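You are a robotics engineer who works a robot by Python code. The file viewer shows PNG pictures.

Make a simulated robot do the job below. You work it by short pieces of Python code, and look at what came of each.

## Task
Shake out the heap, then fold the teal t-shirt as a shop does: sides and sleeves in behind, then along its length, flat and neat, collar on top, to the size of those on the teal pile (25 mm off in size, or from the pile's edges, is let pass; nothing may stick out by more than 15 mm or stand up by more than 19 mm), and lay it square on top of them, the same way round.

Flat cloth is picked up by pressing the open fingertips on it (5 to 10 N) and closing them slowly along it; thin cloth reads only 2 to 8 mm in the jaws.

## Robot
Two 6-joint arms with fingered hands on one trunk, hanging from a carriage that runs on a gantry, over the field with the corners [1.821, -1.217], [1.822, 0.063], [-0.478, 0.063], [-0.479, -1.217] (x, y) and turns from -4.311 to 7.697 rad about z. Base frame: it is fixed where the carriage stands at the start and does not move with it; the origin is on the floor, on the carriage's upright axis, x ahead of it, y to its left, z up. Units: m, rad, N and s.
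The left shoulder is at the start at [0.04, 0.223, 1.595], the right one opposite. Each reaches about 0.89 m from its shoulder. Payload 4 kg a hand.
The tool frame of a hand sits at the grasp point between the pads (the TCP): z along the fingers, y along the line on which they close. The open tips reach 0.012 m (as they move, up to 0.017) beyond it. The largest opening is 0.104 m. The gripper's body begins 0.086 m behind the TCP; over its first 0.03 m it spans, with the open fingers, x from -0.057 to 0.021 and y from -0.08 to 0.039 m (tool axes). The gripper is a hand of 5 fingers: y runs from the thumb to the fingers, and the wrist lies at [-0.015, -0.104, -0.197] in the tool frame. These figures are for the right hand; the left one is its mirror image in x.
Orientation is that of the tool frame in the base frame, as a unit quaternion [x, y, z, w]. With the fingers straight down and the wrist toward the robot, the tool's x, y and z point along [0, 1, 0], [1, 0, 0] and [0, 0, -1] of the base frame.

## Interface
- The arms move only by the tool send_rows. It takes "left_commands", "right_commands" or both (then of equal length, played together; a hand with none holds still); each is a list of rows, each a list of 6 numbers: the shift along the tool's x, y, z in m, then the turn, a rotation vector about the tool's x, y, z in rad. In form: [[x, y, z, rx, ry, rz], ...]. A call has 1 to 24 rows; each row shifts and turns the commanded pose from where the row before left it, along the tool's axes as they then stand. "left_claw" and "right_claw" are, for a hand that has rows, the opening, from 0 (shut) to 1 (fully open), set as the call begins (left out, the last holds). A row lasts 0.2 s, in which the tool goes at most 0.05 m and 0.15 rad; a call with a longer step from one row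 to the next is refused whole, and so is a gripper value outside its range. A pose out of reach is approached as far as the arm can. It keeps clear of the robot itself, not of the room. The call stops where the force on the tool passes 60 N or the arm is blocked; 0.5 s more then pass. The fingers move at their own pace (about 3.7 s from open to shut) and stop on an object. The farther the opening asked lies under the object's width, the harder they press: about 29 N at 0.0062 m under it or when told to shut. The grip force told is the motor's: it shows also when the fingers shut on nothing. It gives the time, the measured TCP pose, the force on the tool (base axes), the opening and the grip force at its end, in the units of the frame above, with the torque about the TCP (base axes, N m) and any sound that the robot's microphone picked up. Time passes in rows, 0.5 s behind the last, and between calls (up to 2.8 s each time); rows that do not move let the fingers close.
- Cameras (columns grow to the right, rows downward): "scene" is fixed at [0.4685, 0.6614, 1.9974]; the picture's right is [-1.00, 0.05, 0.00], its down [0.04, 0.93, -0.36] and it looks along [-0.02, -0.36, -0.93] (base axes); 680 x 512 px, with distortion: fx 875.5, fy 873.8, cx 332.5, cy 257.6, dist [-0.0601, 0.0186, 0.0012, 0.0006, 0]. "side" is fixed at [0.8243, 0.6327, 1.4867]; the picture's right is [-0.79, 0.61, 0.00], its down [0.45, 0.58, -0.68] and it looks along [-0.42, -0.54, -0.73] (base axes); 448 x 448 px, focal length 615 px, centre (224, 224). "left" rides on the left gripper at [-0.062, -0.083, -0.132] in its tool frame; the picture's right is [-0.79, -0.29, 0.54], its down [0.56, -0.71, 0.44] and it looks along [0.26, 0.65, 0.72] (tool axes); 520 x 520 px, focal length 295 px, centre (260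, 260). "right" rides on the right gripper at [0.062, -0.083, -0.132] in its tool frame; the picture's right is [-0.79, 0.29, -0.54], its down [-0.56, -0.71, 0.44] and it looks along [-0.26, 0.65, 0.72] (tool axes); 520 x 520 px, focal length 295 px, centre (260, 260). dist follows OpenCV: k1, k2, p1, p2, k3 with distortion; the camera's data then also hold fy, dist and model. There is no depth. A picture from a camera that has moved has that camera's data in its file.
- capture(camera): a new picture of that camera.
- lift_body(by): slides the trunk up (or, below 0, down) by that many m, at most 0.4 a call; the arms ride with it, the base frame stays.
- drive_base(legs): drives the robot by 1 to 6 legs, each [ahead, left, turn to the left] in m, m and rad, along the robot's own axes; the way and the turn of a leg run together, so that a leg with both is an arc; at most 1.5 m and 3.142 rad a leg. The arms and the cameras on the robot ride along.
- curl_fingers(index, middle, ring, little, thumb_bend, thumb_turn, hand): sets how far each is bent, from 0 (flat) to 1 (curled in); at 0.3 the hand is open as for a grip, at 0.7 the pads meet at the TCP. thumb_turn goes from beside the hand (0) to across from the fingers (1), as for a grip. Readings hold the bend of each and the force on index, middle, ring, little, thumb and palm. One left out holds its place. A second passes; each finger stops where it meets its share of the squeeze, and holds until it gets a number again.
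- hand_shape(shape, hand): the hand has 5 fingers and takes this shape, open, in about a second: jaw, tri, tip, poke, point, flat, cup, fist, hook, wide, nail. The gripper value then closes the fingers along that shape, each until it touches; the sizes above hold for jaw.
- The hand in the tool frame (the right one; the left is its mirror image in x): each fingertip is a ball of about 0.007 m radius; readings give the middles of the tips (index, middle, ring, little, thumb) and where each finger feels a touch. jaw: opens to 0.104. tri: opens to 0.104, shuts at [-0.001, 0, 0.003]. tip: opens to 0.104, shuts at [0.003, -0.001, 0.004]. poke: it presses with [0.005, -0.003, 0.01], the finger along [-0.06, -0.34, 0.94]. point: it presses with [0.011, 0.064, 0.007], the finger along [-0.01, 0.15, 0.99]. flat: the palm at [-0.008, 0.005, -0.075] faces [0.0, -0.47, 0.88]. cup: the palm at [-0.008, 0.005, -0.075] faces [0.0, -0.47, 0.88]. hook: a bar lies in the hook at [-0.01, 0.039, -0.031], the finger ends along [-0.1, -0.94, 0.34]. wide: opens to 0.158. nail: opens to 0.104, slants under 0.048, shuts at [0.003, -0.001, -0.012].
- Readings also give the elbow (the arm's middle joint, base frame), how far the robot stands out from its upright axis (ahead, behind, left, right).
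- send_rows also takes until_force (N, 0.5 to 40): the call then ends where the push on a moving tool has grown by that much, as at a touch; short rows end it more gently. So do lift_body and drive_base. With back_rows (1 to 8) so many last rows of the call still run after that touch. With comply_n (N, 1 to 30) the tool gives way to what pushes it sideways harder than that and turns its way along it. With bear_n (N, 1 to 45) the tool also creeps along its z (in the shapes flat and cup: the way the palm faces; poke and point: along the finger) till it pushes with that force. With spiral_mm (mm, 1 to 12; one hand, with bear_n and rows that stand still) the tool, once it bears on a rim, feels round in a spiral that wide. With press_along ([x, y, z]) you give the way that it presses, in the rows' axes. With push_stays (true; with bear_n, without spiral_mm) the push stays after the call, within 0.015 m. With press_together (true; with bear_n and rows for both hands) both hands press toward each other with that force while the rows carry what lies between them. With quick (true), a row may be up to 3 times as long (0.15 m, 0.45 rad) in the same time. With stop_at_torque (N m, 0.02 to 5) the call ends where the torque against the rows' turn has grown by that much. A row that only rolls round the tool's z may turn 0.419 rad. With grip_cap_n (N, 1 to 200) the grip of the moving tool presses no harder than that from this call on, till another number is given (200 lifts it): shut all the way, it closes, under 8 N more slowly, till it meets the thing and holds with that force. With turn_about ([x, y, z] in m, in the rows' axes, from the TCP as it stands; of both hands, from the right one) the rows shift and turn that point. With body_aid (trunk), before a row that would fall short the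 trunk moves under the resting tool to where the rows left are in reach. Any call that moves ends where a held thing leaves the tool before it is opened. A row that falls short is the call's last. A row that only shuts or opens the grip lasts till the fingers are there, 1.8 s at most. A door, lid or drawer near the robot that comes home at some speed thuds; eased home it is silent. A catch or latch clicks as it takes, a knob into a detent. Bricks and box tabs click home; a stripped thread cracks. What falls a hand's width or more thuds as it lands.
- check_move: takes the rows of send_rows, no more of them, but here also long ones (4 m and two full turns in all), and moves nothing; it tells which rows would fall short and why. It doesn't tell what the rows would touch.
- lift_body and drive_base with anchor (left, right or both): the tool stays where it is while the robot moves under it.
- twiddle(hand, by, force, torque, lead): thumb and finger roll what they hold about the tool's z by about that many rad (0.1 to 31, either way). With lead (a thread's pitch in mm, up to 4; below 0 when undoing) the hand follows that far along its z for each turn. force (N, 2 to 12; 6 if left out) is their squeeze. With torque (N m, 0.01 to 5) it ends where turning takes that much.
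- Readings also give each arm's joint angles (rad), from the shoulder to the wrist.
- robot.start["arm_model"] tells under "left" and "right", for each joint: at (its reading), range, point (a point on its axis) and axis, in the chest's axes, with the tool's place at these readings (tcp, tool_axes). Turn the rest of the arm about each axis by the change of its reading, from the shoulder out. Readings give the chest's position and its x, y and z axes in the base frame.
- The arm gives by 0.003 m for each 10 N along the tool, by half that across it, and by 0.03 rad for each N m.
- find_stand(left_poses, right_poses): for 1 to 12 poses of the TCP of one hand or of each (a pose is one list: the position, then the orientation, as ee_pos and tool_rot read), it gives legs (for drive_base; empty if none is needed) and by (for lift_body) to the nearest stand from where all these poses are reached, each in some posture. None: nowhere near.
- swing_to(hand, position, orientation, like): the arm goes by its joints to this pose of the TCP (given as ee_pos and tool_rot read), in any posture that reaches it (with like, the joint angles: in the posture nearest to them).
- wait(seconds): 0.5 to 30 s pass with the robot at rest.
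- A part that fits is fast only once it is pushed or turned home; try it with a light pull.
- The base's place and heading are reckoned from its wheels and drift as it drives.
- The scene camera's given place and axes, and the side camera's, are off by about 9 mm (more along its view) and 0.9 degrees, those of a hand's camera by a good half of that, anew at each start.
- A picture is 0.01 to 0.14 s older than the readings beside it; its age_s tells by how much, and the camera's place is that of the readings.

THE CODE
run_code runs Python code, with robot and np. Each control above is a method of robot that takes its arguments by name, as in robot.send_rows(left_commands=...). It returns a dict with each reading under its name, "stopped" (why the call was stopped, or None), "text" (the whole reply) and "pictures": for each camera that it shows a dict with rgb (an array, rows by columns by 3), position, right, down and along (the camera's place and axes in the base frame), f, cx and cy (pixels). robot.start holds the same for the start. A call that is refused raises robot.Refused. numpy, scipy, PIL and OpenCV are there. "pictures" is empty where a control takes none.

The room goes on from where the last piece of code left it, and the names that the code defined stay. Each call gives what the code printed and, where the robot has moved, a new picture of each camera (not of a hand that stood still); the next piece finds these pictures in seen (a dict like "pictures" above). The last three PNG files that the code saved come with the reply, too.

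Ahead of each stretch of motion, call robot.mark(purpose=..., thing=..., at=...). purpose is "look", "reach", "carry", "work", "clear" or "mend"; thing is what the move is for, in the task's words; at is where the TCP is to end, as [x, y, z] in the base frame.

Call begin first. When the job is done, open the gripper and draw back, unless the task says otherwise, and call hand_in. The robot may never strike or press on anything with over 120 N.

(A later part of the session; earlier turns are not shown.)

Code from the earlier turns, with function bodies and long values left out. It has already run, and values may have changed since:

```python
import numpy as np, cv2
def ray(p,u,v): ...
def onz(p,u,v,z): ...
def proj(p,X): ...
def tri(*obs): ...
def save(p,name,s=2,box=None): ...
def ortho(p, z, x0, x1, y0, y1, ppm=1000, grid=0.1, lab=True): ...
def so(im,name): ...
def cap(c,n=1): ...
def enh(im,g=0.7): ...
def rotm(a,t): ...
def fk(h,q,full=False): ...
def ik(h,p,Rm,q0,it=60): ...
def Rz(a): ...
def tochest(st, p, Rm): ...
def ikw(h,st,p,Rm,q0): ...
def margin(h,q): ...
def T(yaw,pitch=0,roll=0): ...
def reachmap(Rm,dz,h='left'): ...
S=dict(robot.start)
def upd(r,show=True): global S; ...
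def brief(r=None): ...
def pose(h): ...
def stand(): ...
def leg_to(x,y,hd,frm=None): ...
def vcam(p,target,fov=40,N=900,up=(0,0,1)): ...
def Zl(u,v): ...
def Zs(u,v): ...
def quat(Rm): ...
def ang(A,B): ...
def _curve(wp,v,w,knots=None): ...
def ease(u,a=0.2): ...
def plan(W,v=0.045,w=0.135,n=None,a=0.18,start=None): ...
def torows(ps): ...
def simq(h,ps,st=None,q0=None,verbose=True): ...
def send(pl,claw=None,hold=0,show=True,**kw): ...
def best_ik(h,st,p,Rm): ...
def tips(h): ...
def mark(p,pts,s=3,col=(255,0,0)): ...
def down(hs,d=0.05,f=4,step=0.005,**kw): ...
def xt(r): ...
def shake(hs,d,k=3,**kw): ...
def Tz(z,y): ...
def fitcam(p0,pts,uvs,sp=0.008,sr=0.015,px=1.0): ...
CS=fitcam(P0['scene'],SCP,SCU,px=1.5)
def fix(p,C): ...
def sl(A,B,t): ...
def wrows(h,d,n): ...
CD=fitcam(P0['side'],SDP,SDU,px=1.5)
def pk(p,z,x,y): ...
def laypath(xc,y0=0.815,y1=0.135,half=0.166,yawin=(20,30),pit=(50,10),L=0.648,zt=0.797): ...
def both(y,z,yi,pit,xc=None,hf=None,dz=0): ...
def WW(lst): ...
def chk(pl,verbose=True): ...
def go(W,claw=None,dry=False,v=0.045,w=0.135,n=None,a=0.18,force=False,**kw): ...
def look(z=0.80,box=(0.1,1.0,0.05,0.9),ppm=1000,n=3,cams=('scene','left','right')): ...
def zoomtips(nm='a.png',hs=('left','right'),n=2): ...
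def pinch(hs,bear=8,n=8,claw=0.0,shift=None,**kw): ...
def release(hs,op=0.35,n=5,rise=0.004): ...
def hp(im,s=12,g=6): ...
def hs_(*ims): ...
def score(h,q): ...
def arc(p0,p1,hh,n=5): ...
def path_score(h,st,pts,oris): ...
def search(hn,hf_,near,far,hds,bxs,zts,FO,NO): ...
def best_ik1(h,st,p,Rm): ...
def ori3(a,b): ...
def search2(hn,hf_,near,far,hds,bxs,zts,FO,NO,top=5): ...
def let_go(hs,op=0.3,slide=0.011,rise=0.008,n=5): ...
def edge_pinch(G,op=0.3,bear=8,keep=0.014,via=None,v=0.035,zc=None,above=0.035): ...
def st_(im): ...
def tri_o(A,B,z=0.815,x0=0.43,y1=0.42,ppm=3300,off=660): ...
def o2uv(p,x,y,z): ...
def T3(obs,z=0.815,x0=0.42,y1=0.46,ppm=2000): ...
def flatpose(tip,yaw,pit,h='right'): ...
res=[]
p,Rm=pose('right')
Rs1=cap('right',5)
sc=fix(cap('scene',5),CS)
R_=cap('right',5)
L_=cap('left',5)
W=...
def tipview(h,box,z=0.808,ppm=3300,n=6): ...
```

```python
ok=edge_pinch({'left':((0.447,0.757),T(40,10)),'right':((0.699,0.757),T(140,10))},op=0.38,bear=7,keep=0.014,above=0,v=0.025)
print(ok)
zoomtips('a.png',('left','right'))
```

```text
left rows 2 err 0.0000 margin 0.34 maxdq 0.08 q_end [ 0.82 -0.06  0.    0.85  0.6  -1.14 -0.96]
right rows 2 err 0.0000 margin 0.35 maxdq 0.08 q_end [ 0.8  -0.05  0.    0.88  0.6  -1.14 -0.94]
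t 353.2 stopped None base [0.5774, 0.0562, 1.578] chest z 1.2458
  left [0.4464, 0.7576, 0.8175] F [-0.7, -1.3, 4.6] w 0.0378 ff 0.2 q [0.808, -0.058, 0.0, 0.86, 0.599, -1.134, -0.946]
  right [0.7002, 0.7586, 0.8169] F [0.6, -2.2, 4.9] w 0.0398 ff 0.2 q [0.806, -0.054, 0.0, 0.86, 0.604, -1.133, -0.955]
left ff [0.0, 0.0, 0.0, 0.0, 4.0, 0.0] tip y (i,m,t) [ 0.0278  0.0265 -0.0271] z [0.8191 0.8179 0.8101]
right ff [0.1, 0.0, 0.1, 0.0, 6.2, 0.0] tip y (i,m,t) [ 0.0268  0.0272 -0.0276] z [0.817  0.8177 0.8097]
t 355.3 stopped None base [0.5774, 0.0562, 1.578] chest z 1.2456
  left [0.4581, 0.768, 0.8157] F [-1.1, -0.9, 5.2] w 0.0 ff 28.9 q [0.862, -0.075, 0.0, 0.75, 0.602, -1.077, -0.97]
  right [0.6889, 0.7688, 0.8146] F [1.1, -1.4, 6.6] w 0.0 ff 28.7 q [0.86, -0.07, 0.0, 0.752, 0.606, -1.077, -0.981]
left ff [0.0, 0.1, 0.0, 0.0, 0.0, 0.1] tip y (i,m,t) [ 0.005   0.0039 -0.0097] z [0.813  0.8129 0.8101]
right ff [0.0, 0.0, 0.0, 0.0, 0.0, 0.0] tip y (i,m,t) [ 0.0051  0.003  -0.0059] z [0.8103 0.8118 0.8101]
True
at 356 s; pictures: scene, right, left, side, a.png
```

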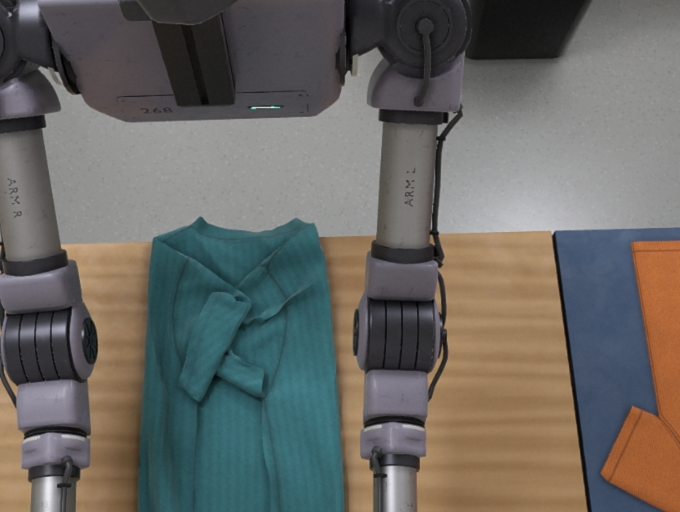

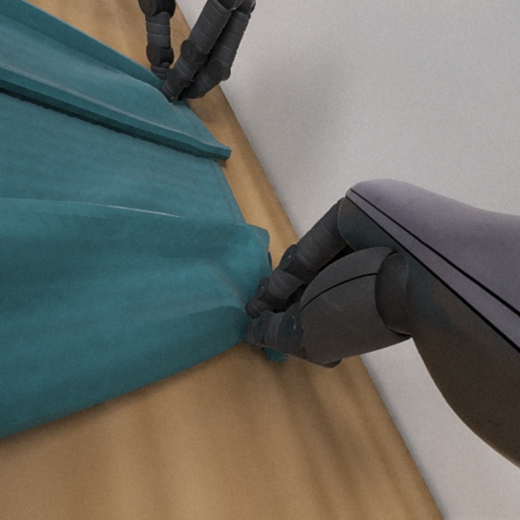

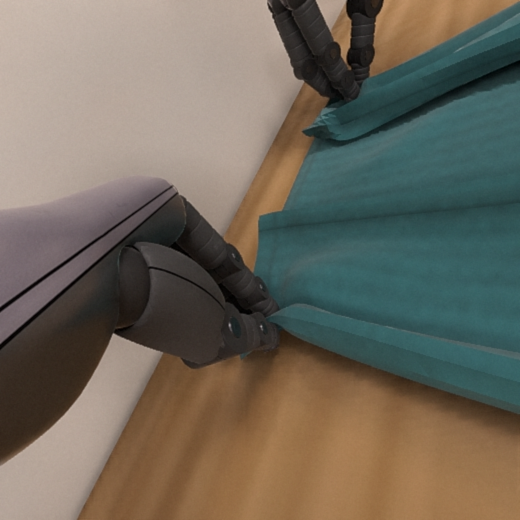

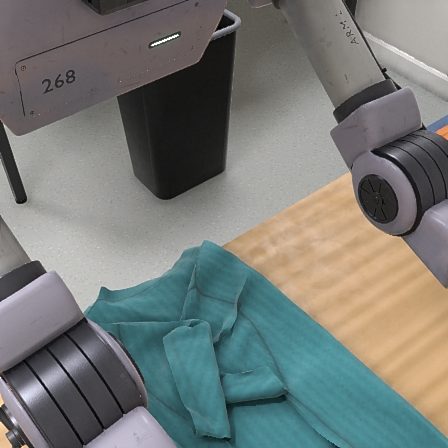

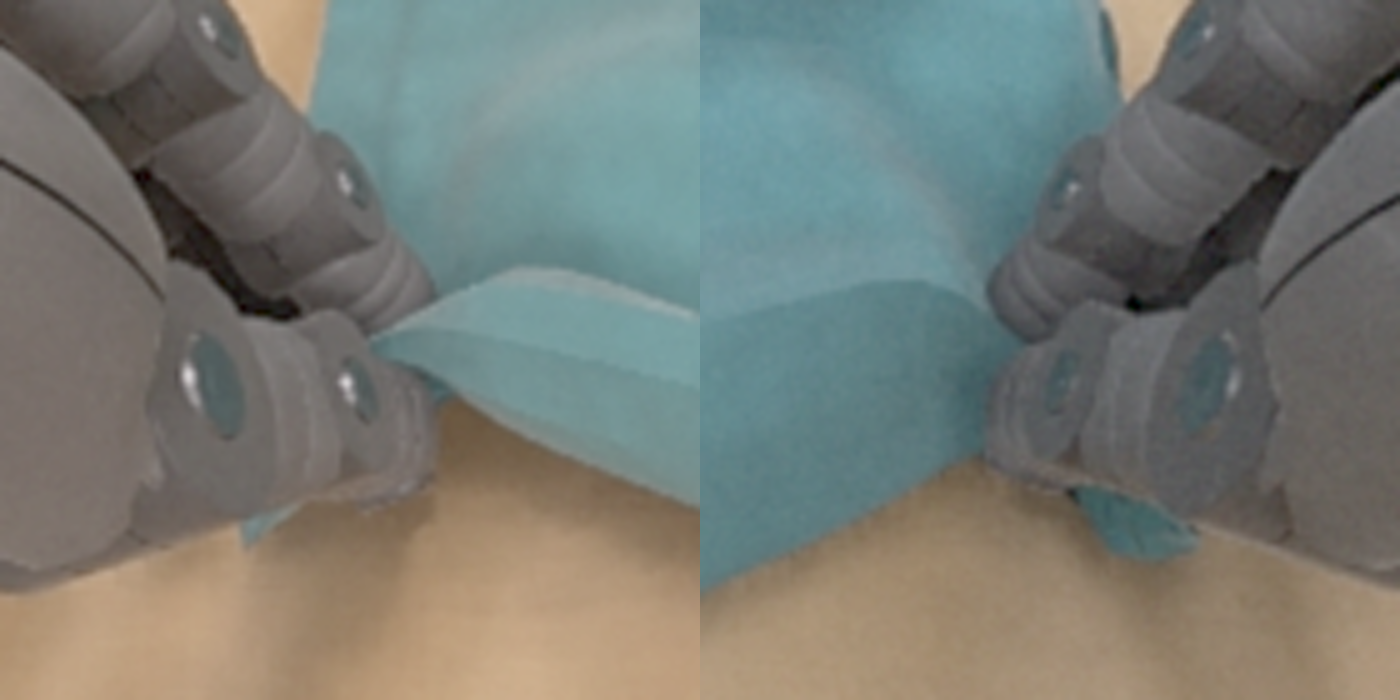

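```python
robot.mark(purpose='work',thing='fold the teal t-shirt along its length',at=[0.462,0.175,0.84])
W={'left':[(np.array([0.456,0.745,0.87]),T(41,16))],'right':[(np.array([0.691,0.745,0.87]),T(139,16))]}
go(W,v=0.02,a=0.2)
for h in ('left','right'):
    f=np.array(S[h+'_fingertips']);print(h,f[[0,1,4],1])
zoomtips('a.png',('left','right'))
```

```text
left rows 4 err 0.0000 margin 0.32 maxdq 0.15 q_end [ 0.7  -0.06  0.    1.19  0.63 -1.24 -0.84]
right rows 4 err 0.0000 margin 0.33 maxdq 0.15 q_end [ 0.68 -0.05  0.    1.21  0.63 -1.24 -0.83]
  >> ["left joints allow a turn about the tool's z of: [0.698, -0.873]", "right joints allow a turn about the tool's z of: [1.047, -0.698]"]
t 356.8 stopped None base [0.5774, 0.0562, 1.578] chest z 1.2456
  left [0.4549, 0.7433, 0.8674] F [-0.3, 0.3, 0.5] w 0.0 ff 29.3 q [0.696, -0.056, 0.0, 1.182, 0.635, -1.248, -0.848]
  right [0.6909, 0.7428, 0.8665] F [-0.4, -0.1, -1.0] w 0.0 ff 29.1 q [0.684, -0.052, 0.0, 1.199, 0.634, -1.241, -0.838]
left [ 0.005   0.0039 -0.009 ]
right [ 0.0051  0.0017 -0.006 ]
at 357 s; pictures: scene, right, left, side, a.png
```

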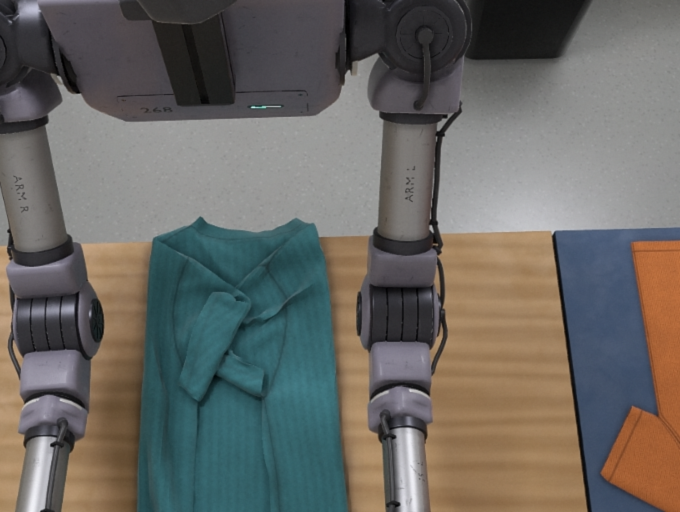

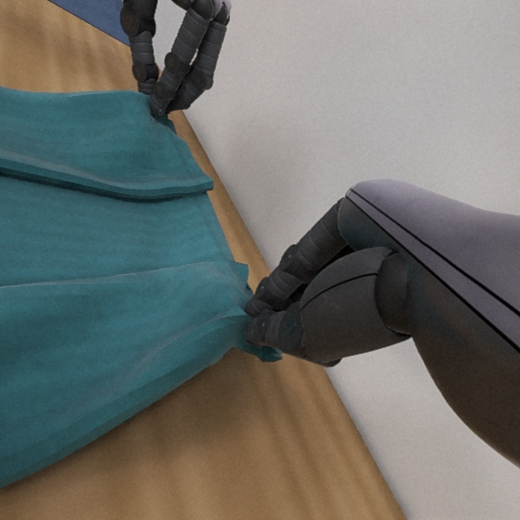

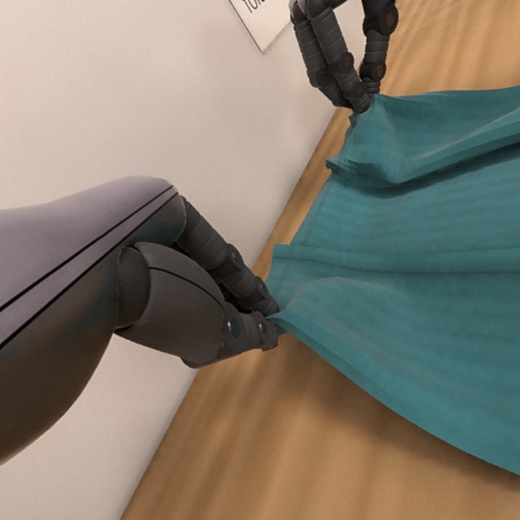

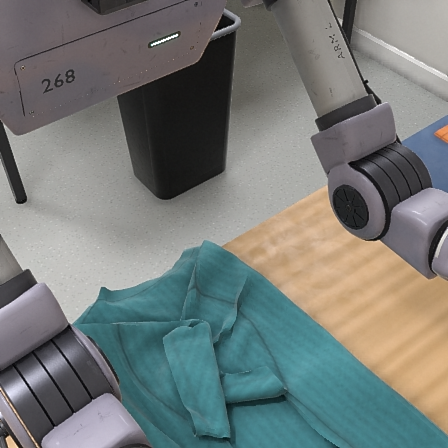

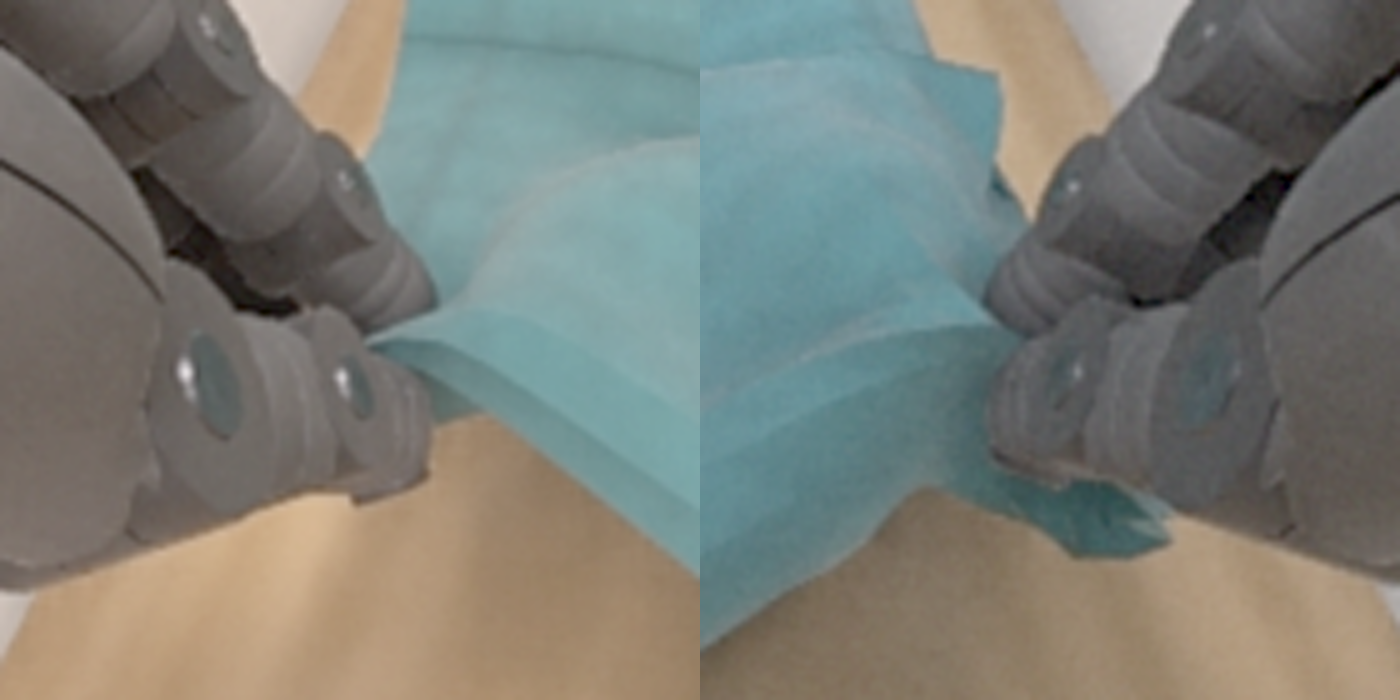

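```python
W={'left':[(np.array([0.450,0.685,0.935]),T(44,27)),(np.array([0.450,0.605,1.005]),T(47,38))],
   'right':[(np.array([0.698,0.685,0.935]),T(136,27)),(np.array([0.698,0.605,1.005]),T(133,38))]}
go(W,v=0.025,a=0.25)
for h in ('left','right'):
    f=np.array(S[h+'_fingertips']);print(h,f[[0,1,4],1])
```

```text
left rows 10 err 0.0001 margin 0.34 maxdq 0.15 q_end [ 0.23  0.02  0.    2.17  0.78 -1.28 -0.5 ]
right rows 10 err 0.0001 margin 0.34 maxdq 0.15 q_end [ 0.22  0.04  0.    2.18  0.78 -1.26 -0.48]
  >> ["left joints allow a turn about the tool's z of: [1.396, -0.349]", "right joints allow a turn about the tool's z of: [0.349, -1.396]"]
t 359.7 stopped None base [0.5774, 0.0562, 1.578] chest z 1.2457
  left [0.4501, 0.6047, 1.0039] F [0.0, 0.6, 0.2] w 0.0 ff 28.7 q [0.225, 0.024, 0.0, 2.169, 0.78, -1.262, -0.499]
  right [0.6973, 0.6053, 1.0044] F [0.1, -0.7, -1.9] w 0.0 ff 29.1 q [0.227, 0.023, 0.0, 2.173, 0.766, -1.269, -0.487]
left [ 0.005   0.0039 -0.009 ]
right [ 0.0051 -0.0028 -0.0032]
at 360 s; pictures: scene, right, left, side
```

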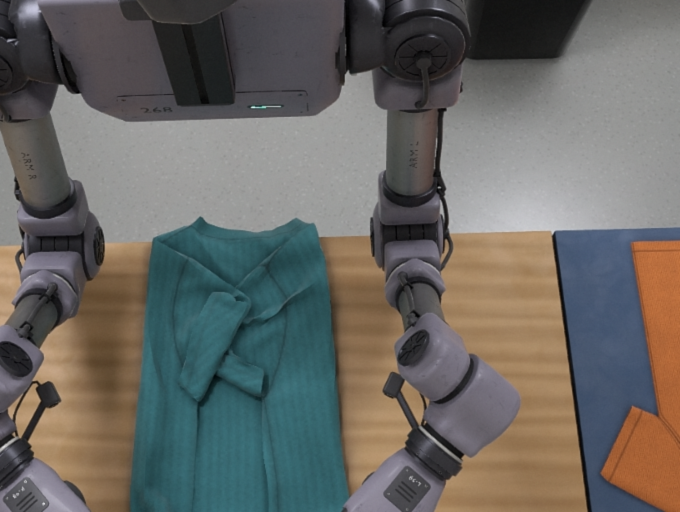

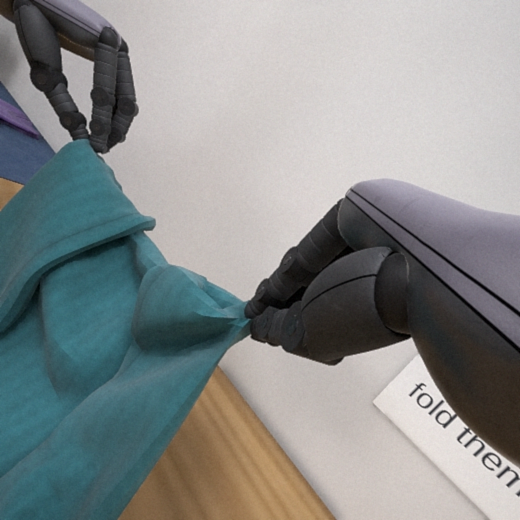

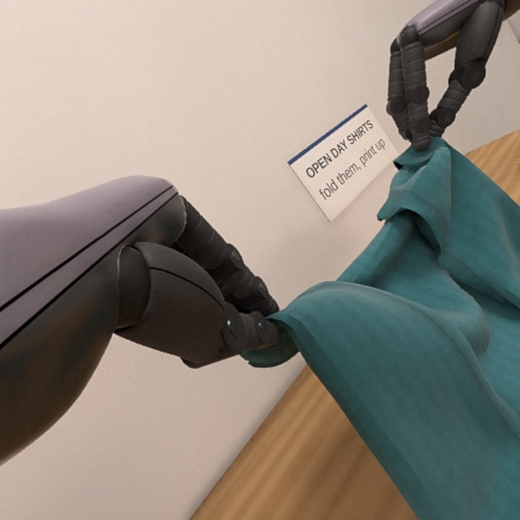

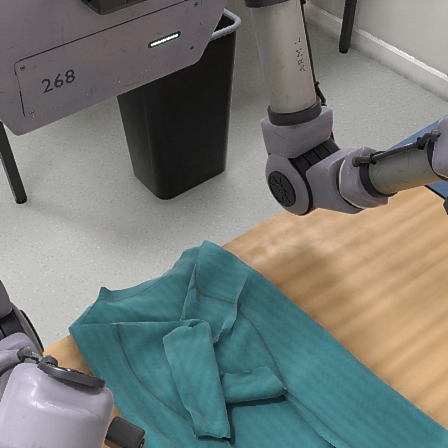

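```python
R_=cap('right',8);L_=cap('left',8)
so(cv2.resize(enh(R_['rgb'][100:520,0:330],0.65),None,fx=2.6,fy=2.6,interpolation=cv2.INTER_CUBIC),'a.png')
so(cv2.resize(enh(L_['rgb'][100:520,210:520],0.65),None,fx=2.6,fy=2.6,interpolation=cv2.INTER_CUBIC),'b.png')
sc=fix(cap('scene',5),CS)
so(enh(ortho(sc,0.812,0.38,0.82,0.08,0.56,1800,grid=0.05),0.7),'c.png')
```

```text
at 360 s; pictures: a.png, b.png, c.png
```

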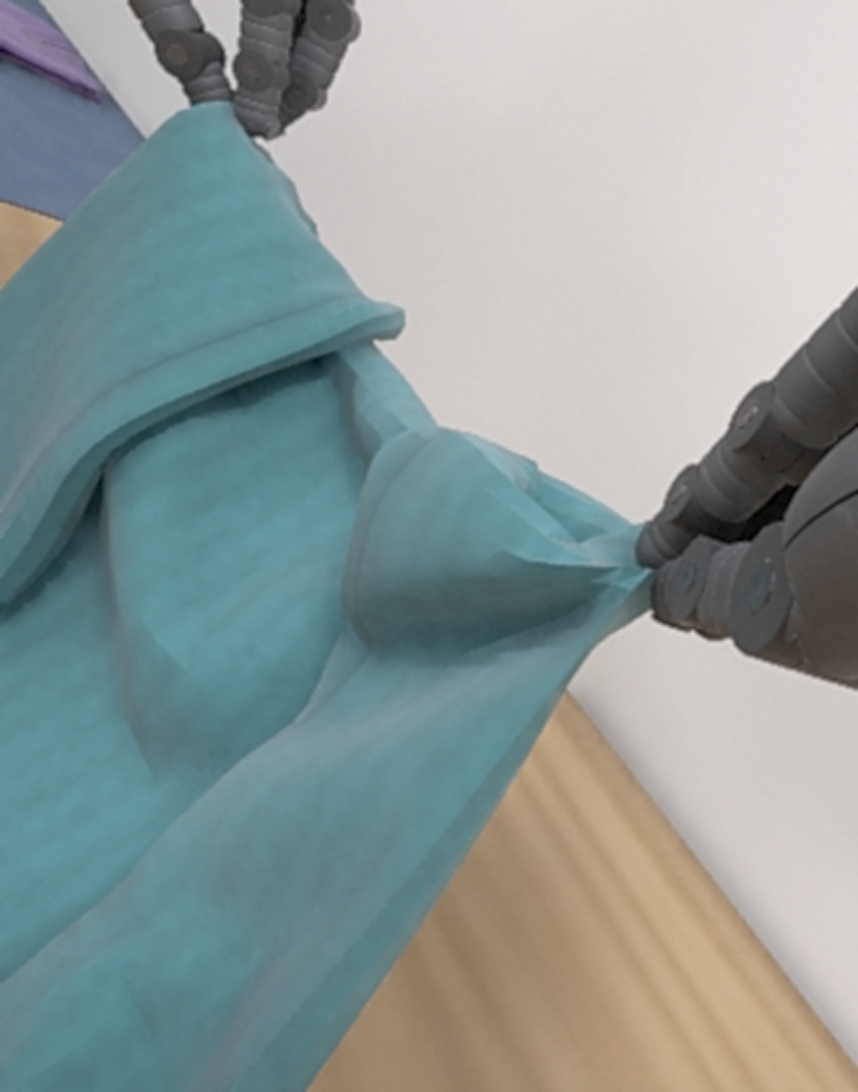

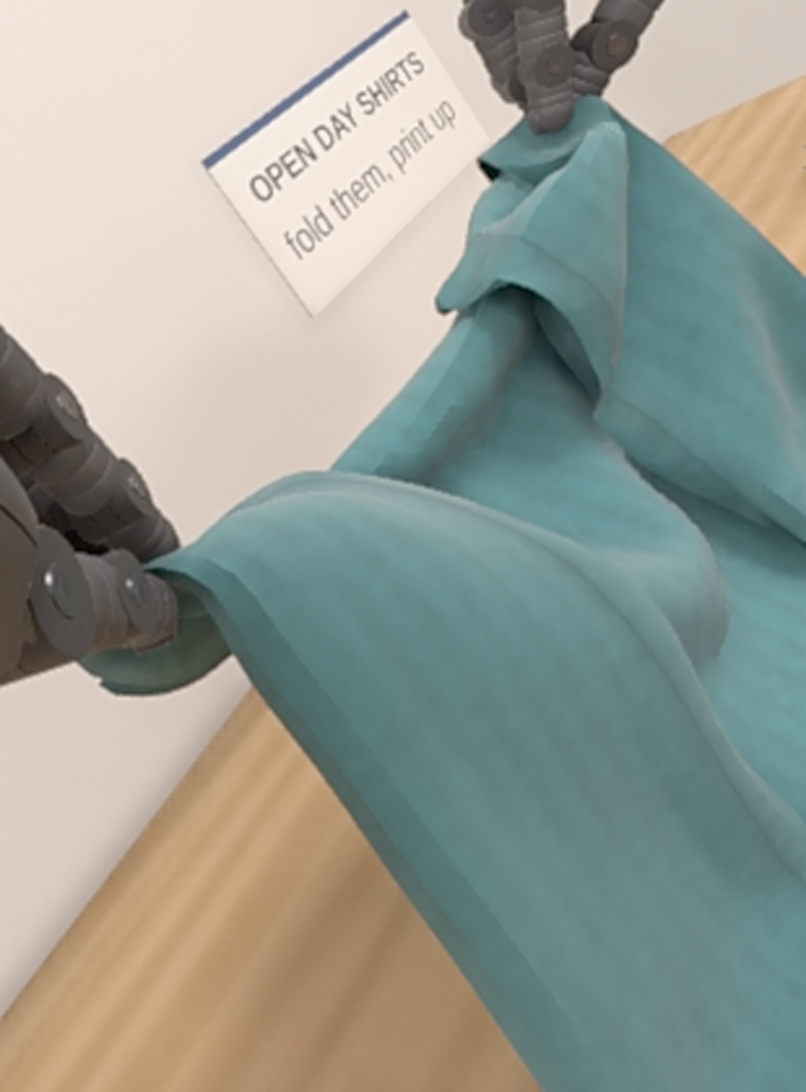

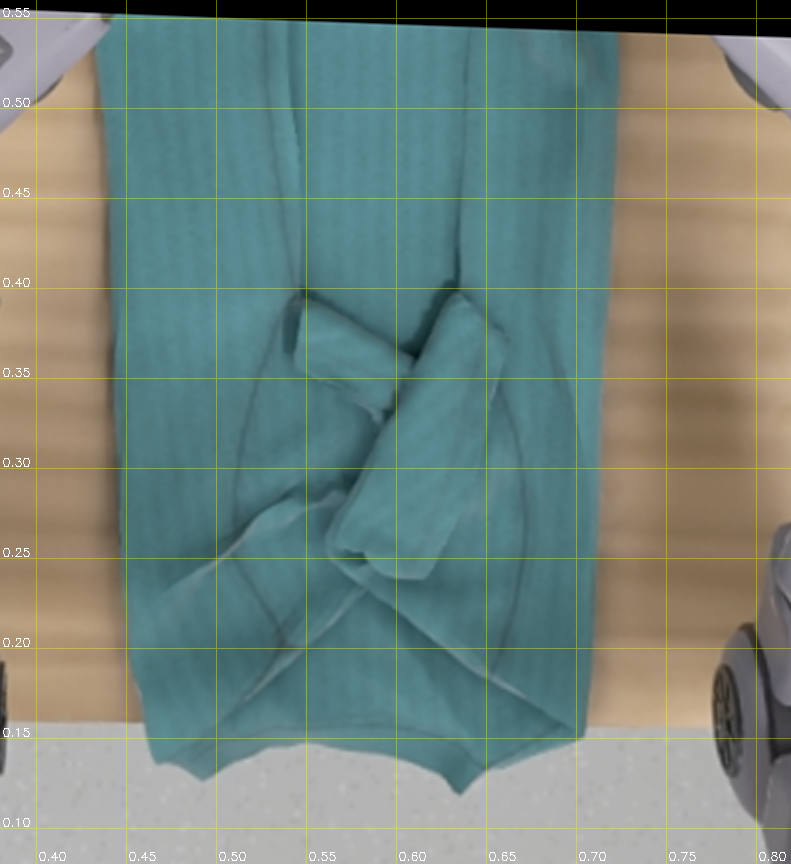

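```python
upd(robot.drive_base(legs=[[-0.235,0,0]]))
for h in ('left','right'):
    f=np.array(S[h+'_fingertips']);print(h,f[[0,1,4],1])
sc=fix(cap('scene',5),CS)
so(enh(ortho(sc,0.812,0.38,0.82,0.08,0.56,1800,grid=0.05),0.7),'c.png')
```

```text
t 362.7 stopped None base [0.5726, -0.1785, 1.572] chest z 1.2457
  left [0.4517, 0.3692, 1.004] F [0.1, 0.4, 0.1] w 0.0 ff 28.9 q [0.225, 0.024, 0.0, 2.168, 0.782, -1.26, -0.499]
  right [0.6987, 0.3691, 1.0046] F [0.2, -0.5, -1.8] w 0.0 ff 28.5 q [0.227, 0.023, 0.0, 2.173, 0.766, -1.271, -0.487]
left [ 0.005   0.0039 -0.009 ]
right [ 0.0051 -0.0028 -0.0032]
at 363 s; pictures: scene, right, left, side, c.png
```

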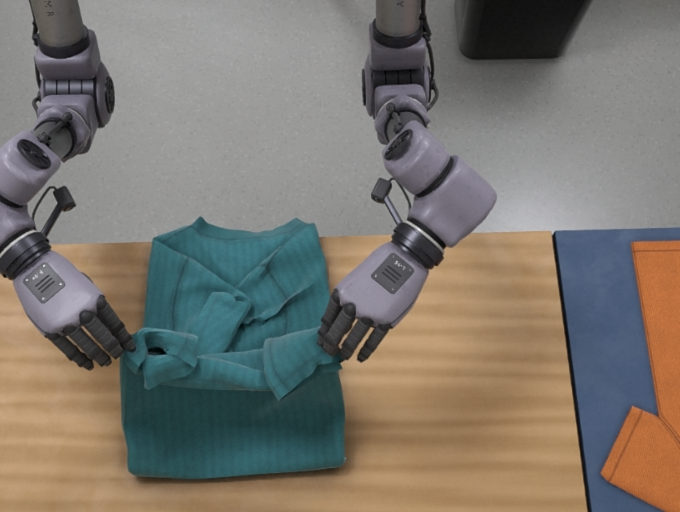

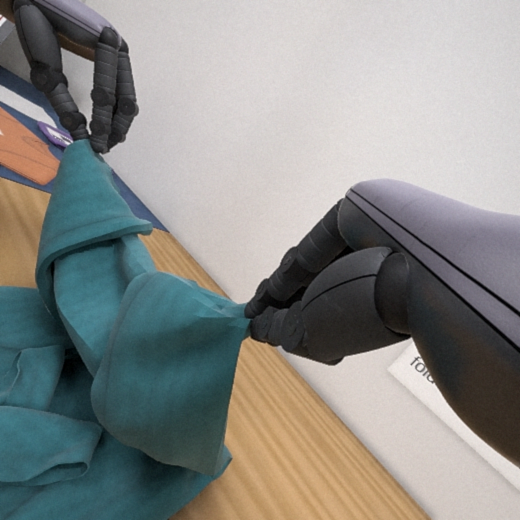

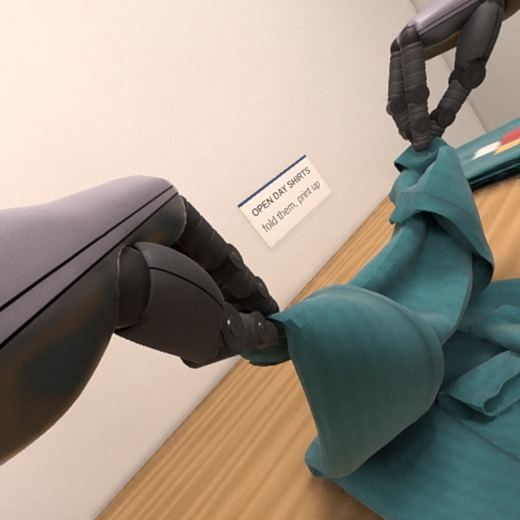

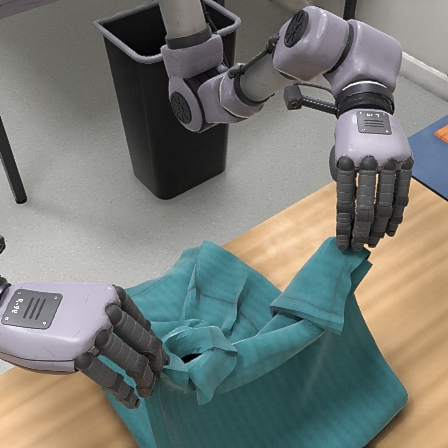

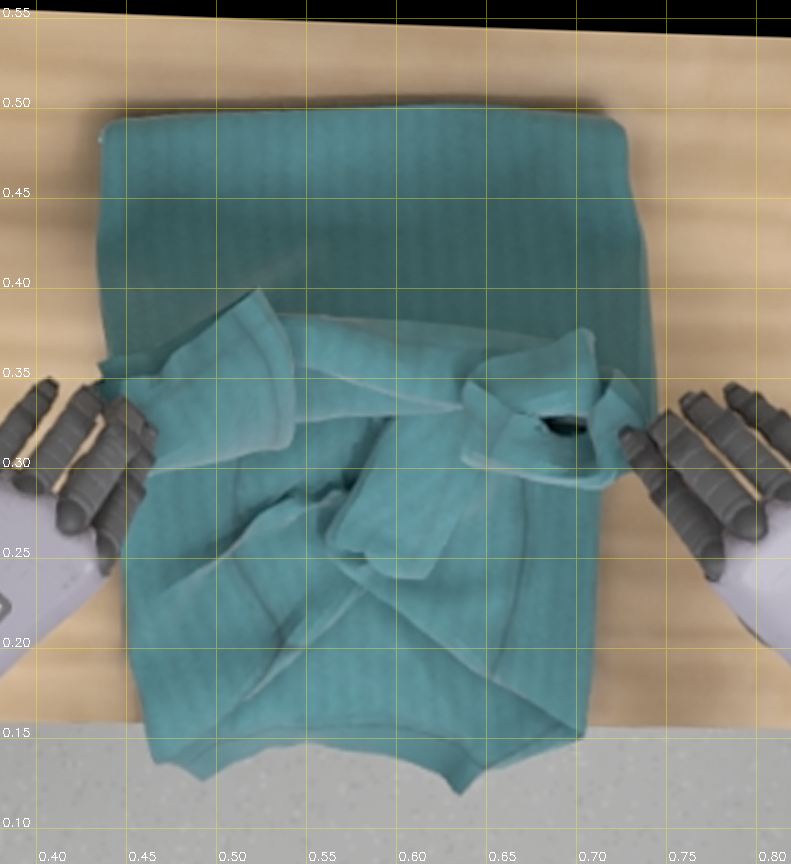

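```python
sd=fix(cap('side',5),CD)
for z in (0.812,0.825):
    print(z,onz(sc,345,458,z),onz(sc,128,468,z))
st0=(0.5735,0.054,np.pi/2)
for cz in (1.245,1.30,1.36):
  for yaw in (150,165,180):
    row=[]
    for pit in (5,15,25):
        s,q=path_score('right',st0+(cz,),[np.array([0.64,0.52,0.86]),np.array([0.64,0.52,0.815]),np.array([0.60,0.52,0.83]),np.array([0.58,0.52,0.83])],[T(yaw,pit)]*4)
        row.append(round(float(s),2))
    sL,q=path_score('left',st0+(cz,),[np.array([0.452,0.765,0.825])],[T(45,20)])
    print(cz,yaw,row,'left hold',round(float(sL),2))
```

```text
0.812 [0.4354 0.4825 0.812 ] [0.7275 0.4851 0.812 ]
0.825 [0.4358 0.4844 0.825 ] [0.7246 0.4869 0.825 ]
1.245 150 [-0.56, -0.54, -0.21] left hold 0.29
1.245 165 [-0.51, -0.22, -0.1] left hold 0.29
1.245 180 [-1.0, -0.15, -0.04] left hold 0.29
1.3 150 [-0.52, -0.5, -0.16] left hold 0.31
1.3 165 [-0.51, -0.17, -0.07] left hold 0.31
1.3 180 [-0.22, -0.12, -0.02] left hold 0.31
1.36 150 [-0.51, -0.19, -0.1] left hold -1.0
1.36 165 [-0.21, -0.12, -0.03] left hold -1.0
1.36 180 [-0.18, -0.08, 0.0] left hold -1.0
at 363 s; pictures: none, as the robot has not moved
```

```python
robot.mark(purpose='mend',thing='slack right flap of the teal t-shirt: lay the hem half back',at=[0.452,0.766,0.826])
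upd(robot.drive_base(legs=[leg_to(0.5735,0.055,np.radians(90))]),False)
W={'left':[(np.array([0.450,0.70,0.955]),T(45,30)),(np.array([0.450,0.762,0.885]),T(42,20))],
   'right':[(np.array([0.697,0.70,0.955]),T(135,30)),(np.array([0.697,0.762,0.885]),T(138,20))]}
go(W,v=0.025,a=0.25)
R_=cap('right',6);L_=cap('left',6)
so(np.hstack([cv2.resize(enh(L_['rgb'][60:520,200:520],0.65),None,fx=2,fy=2,interpolation=cv2.INTER_CUBIC),cv2.resize(enh(R_['rgb'][60:520,0:320],0.65),None,fx=2,fy=2,interpolation=cv2.INTER_CUBIC)]),'a.png')
```

```text
left rows 11 err 0.0002 margin 0.35 maxdq 0.14 q_end [ 0.74 -0.02  0.    1.14  0.71 -1.18 -0.86]
right rows 11 err 0.0002 margin 0.34 maxdq 0.14 q_end [ 0.74 -0.03  0.    1.14  0.7  -1.18 -0.86]
  >> ["left joints allow a turn about the tool's z of: [0.524, -2.443]", "right joints allow a turn about the tool's z of: [2.443, -0.524]"]
t 368.9 stopped None base [0.5766, 0.0529, 1.571] chest z 1.2457
  left [0.4501, 0.7605, 0.8844] F [-0.3, -0.2, 0.2] w 0.0 ff 28.8 q [0.728, -0.019, 0.0, 1.152, 0.714, -1.182, -0.853]
  right [0.6967, 0.7613, 0.8846] F [0.4, -0.9, -1.8] w 0.0 ff 29.4 q [0.735, -0.033, 0.0, 1.138, 0.705, -1.176, -0.857]
at 374 s; pictures: scene, right, left, side, a.png
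```

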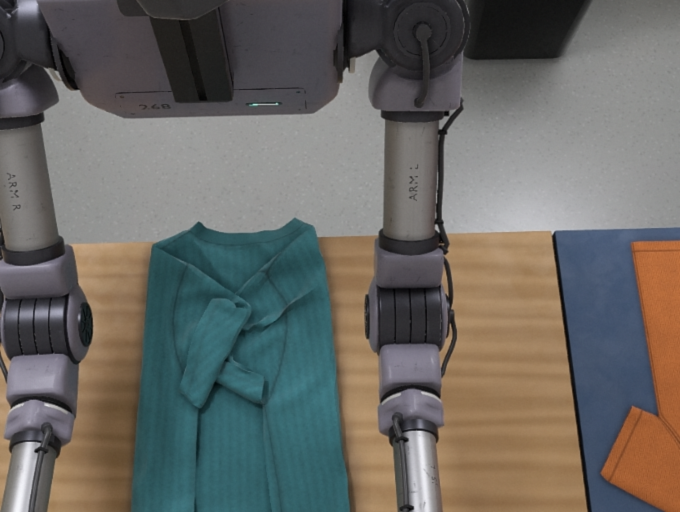

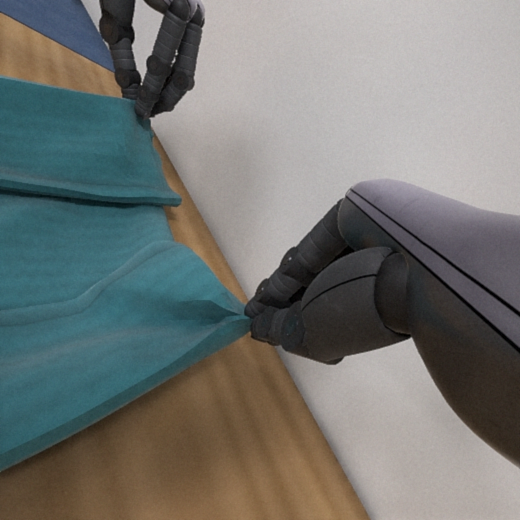

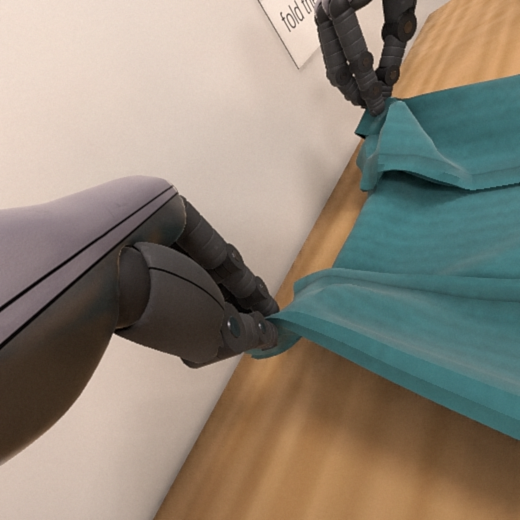

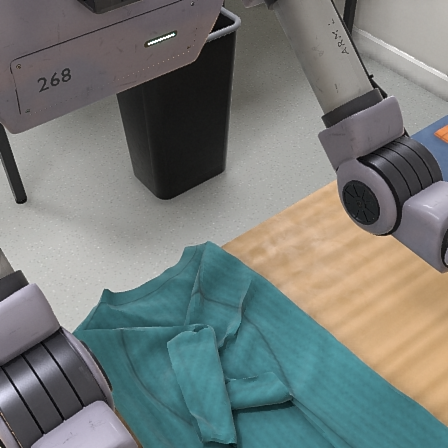

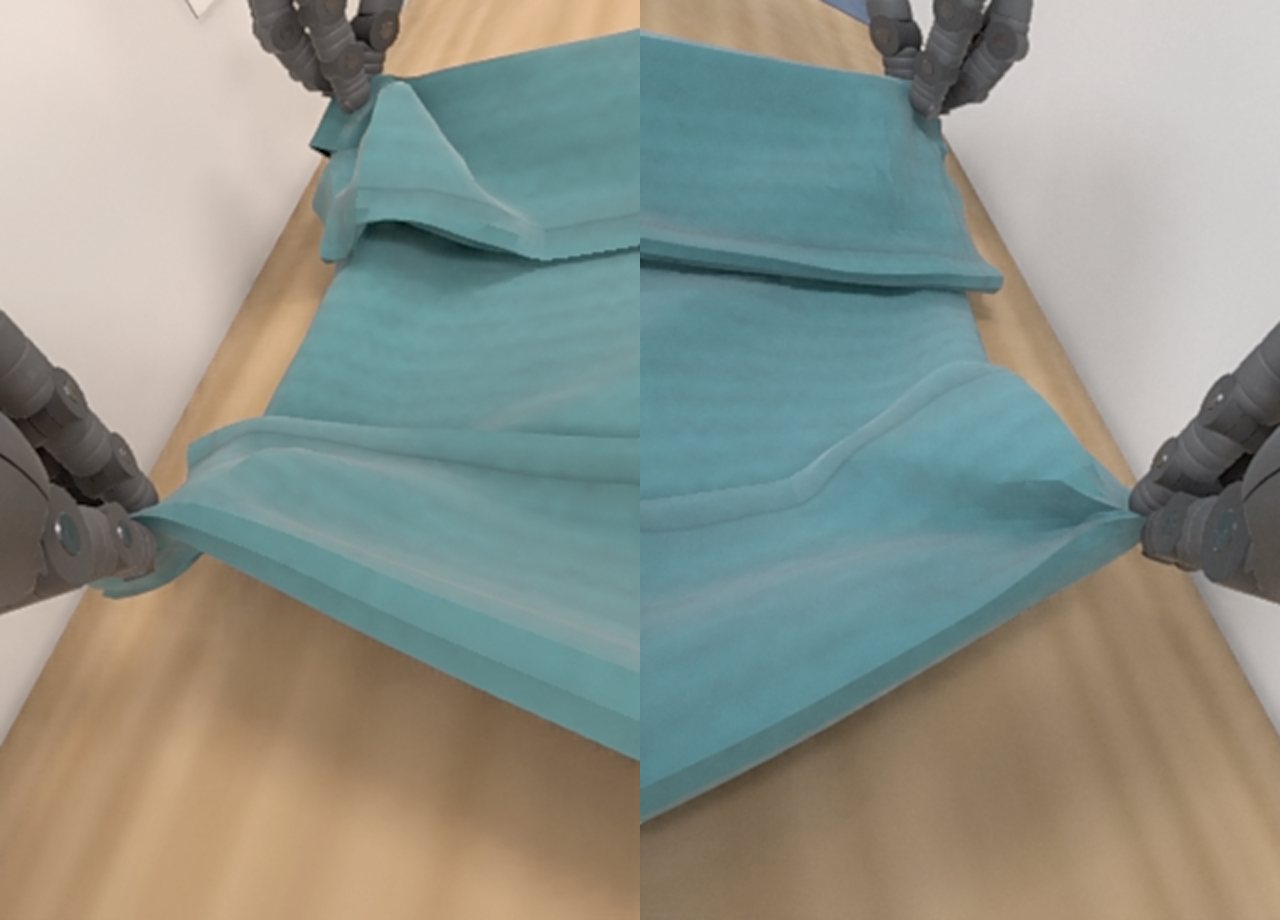

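```python
W={'left':[(np.array([0.451,0.768,0.85]),T(41,15)),(np.array([0.452,0.768,0.822]),T(40,10))],
   'right':[(np.array([0.696,0.768,0.85]),T(139,15)),(np.array([0.695,0.768,0.822]),T(140,10))]}
go(W,v=0.02,a=0.25,show=False)
robot.mark(purpose='clear',thing='hem corners of the teal t-shirt',at=[0.42,0.72,0.92])
a={}
for h,sg in (('left',1),('right',-1)):
    d=pose(h)[1][:,1]*[1,1,0];d/=np.linalg.norm(d)
    a[h+'_commands']=wrows(h,-0.008*d+[0,0,0.004],5)+wrows(h,np.array([0,0,0.035]),2);a[h+'_claw']=0.34
upd(robot.send_rows(**a),False)
W={'left':[(np.array([0.41,0.72,0.93]),T(44,16))],'right':[(np.array([0.76,0.68,0.92]),T(142,16))]}
go(W,v=0.035,a=0.25)
sc=fix(cap('scene',5),CS);R_=cap('right',5);L_=cap('left',5)
so(np.hstack([enh(ortho(c,0.812,0.40,0.78,0.08,0.86,1200,grid=0.05),0.7) for c in (sc,L_,R_)]),'a.png')
```

```text
left rows 4 err 0.0001 margin 0.34 maxdq 0.14 q_end [ 0.89 -0.06  0.    0.72  0.62 -1.09 -0.98]
right rows 4 err 0.0001 margin 0.34 maxdq 0.14 q_end [ 0.89 -0.06  0.    0.72  0.61 -1.08 -0.98]
left rows 5 err 0.0000 margin 0.35 maxdq 0.16 q_end [ 0.65  0.03  0.    1.46  0.66 -1.4  -0.68]
right rows 5 err 0.0001 margin 0.34 maxdq 0.20 q_end [ 0.56  0.12  0.    1.58  0.8  -1.48 -0.73]
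  >> ["left joints allow a turn about the tool's z of: [1.047, -1.222]", "right joints allow a turn about the tool's z of: [1.396, -1.571]"]
t 382.6 stopped None base [0.5766, 0.0529, 1.571] chest z 1.2457
  left [0.4104, 0.7202, 0.9298] F [-0.5, 0.1, 0.4] w 0.0354 ff 0.1 q [0.649, 0.035, 0.0, 1.459, 0.656, -1.408, -0.681]
  right [0.7591, 0.6798, 0.9209] F [0.2, 0.2, -1.5] w 0.0363 ff 0.1 q [0.564, 0.11, 0.0, 1.583, 0.792, -1.491, -0.726]
at 383 s; pictures: scene, right, left, side, a.png
```

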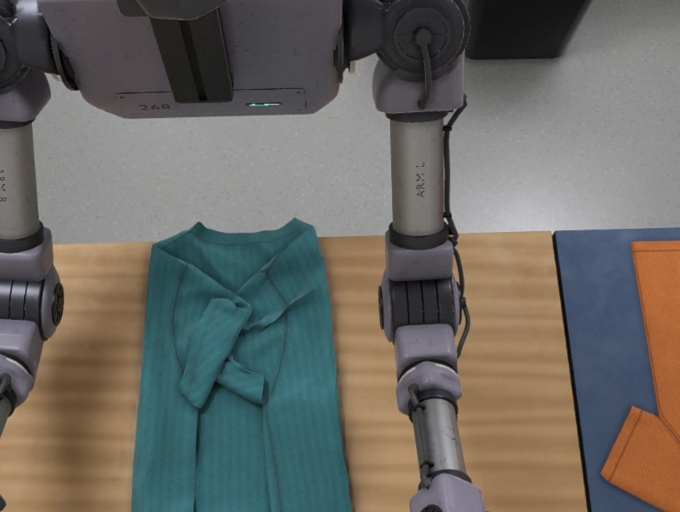

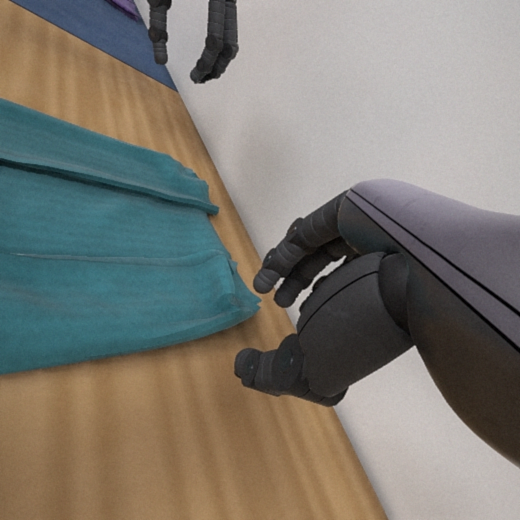

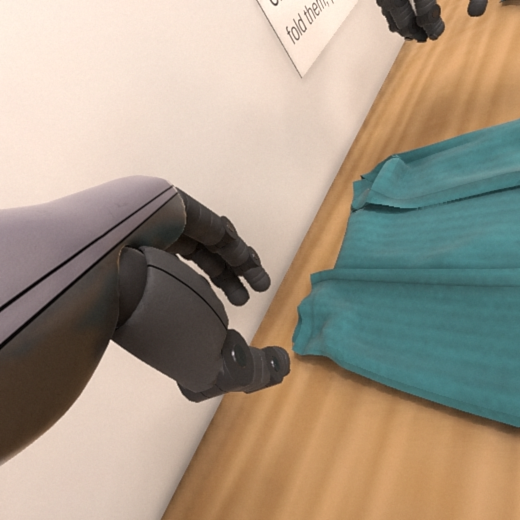

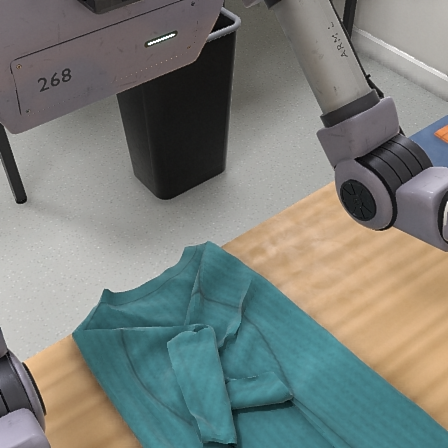

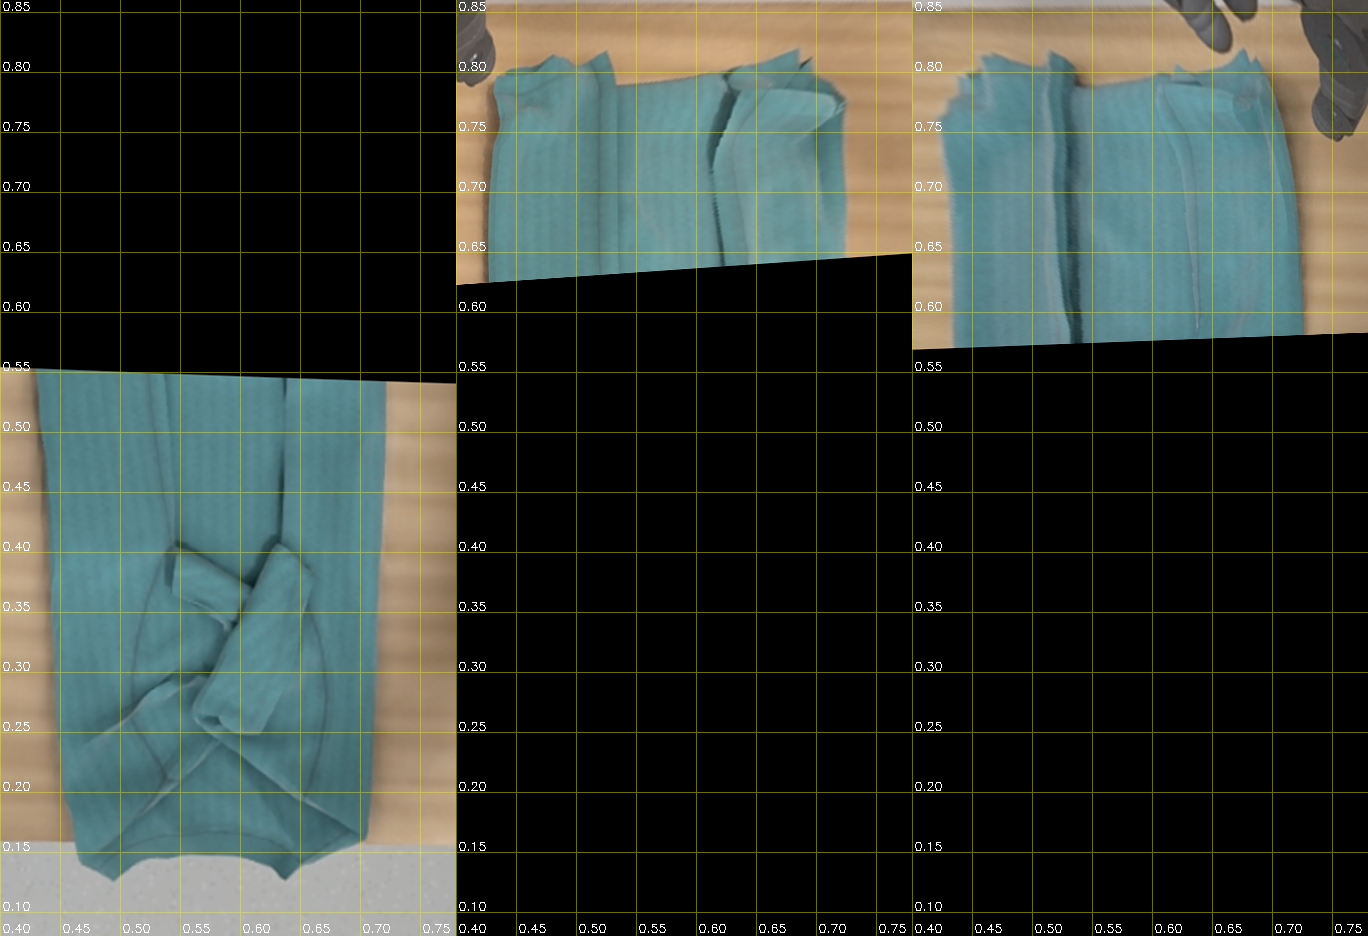

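```python
for cz in (1.245,1.28):
  for hd in (105,112,120,128):
    row=[]
    for yaw in (160,170,180):
        pts=[np.array(p) for p in [(0.648,0.56,0.87),(0.648,0.56,0.817),(0.625,0.56,0.84),(0.60,0.56,0.825),(0.58,0.56,0.83),(0.59,0.58,0.92)]]
        s,q=path_score('right',(0.5766,0.053,np.radians(hd),cz),pts,[T(yaw,0)]*6)
        row.append(round(float(s),2))
    print(cz,hd,row)
so(np.hstack([cv2.resize(enh(L_['rgb'][100:440,270:520],0.65),None,fx=2.7,fy=2.7,interpolation=cv2.INTER_CUBIC),cv2.resize(enh(R_['rgb'][60:400,0:280],0.65),None,fx=2.7,fy=2.7,interpolation=cv2.INTER_CUBIC)]),'a.png')
```

```text
1.245 105 [-0.03, 0.01, -0.51]
1.245 112 [0.13, 0.1, 0.05]
1.245 120 [0.25, 0.29, 0.29]
1.245 128 [-1.0, -1.0, -1.0]
1.28 105 [-0.01, 0.02, 0.04]
1.28 112 [0.16, 0.18, 0.12]
1.28 120 [0.32, 0.36, 0.33]
1.28 128 [0.22, 0.27, 0.32]
at 383 s; pictures: a.png
```

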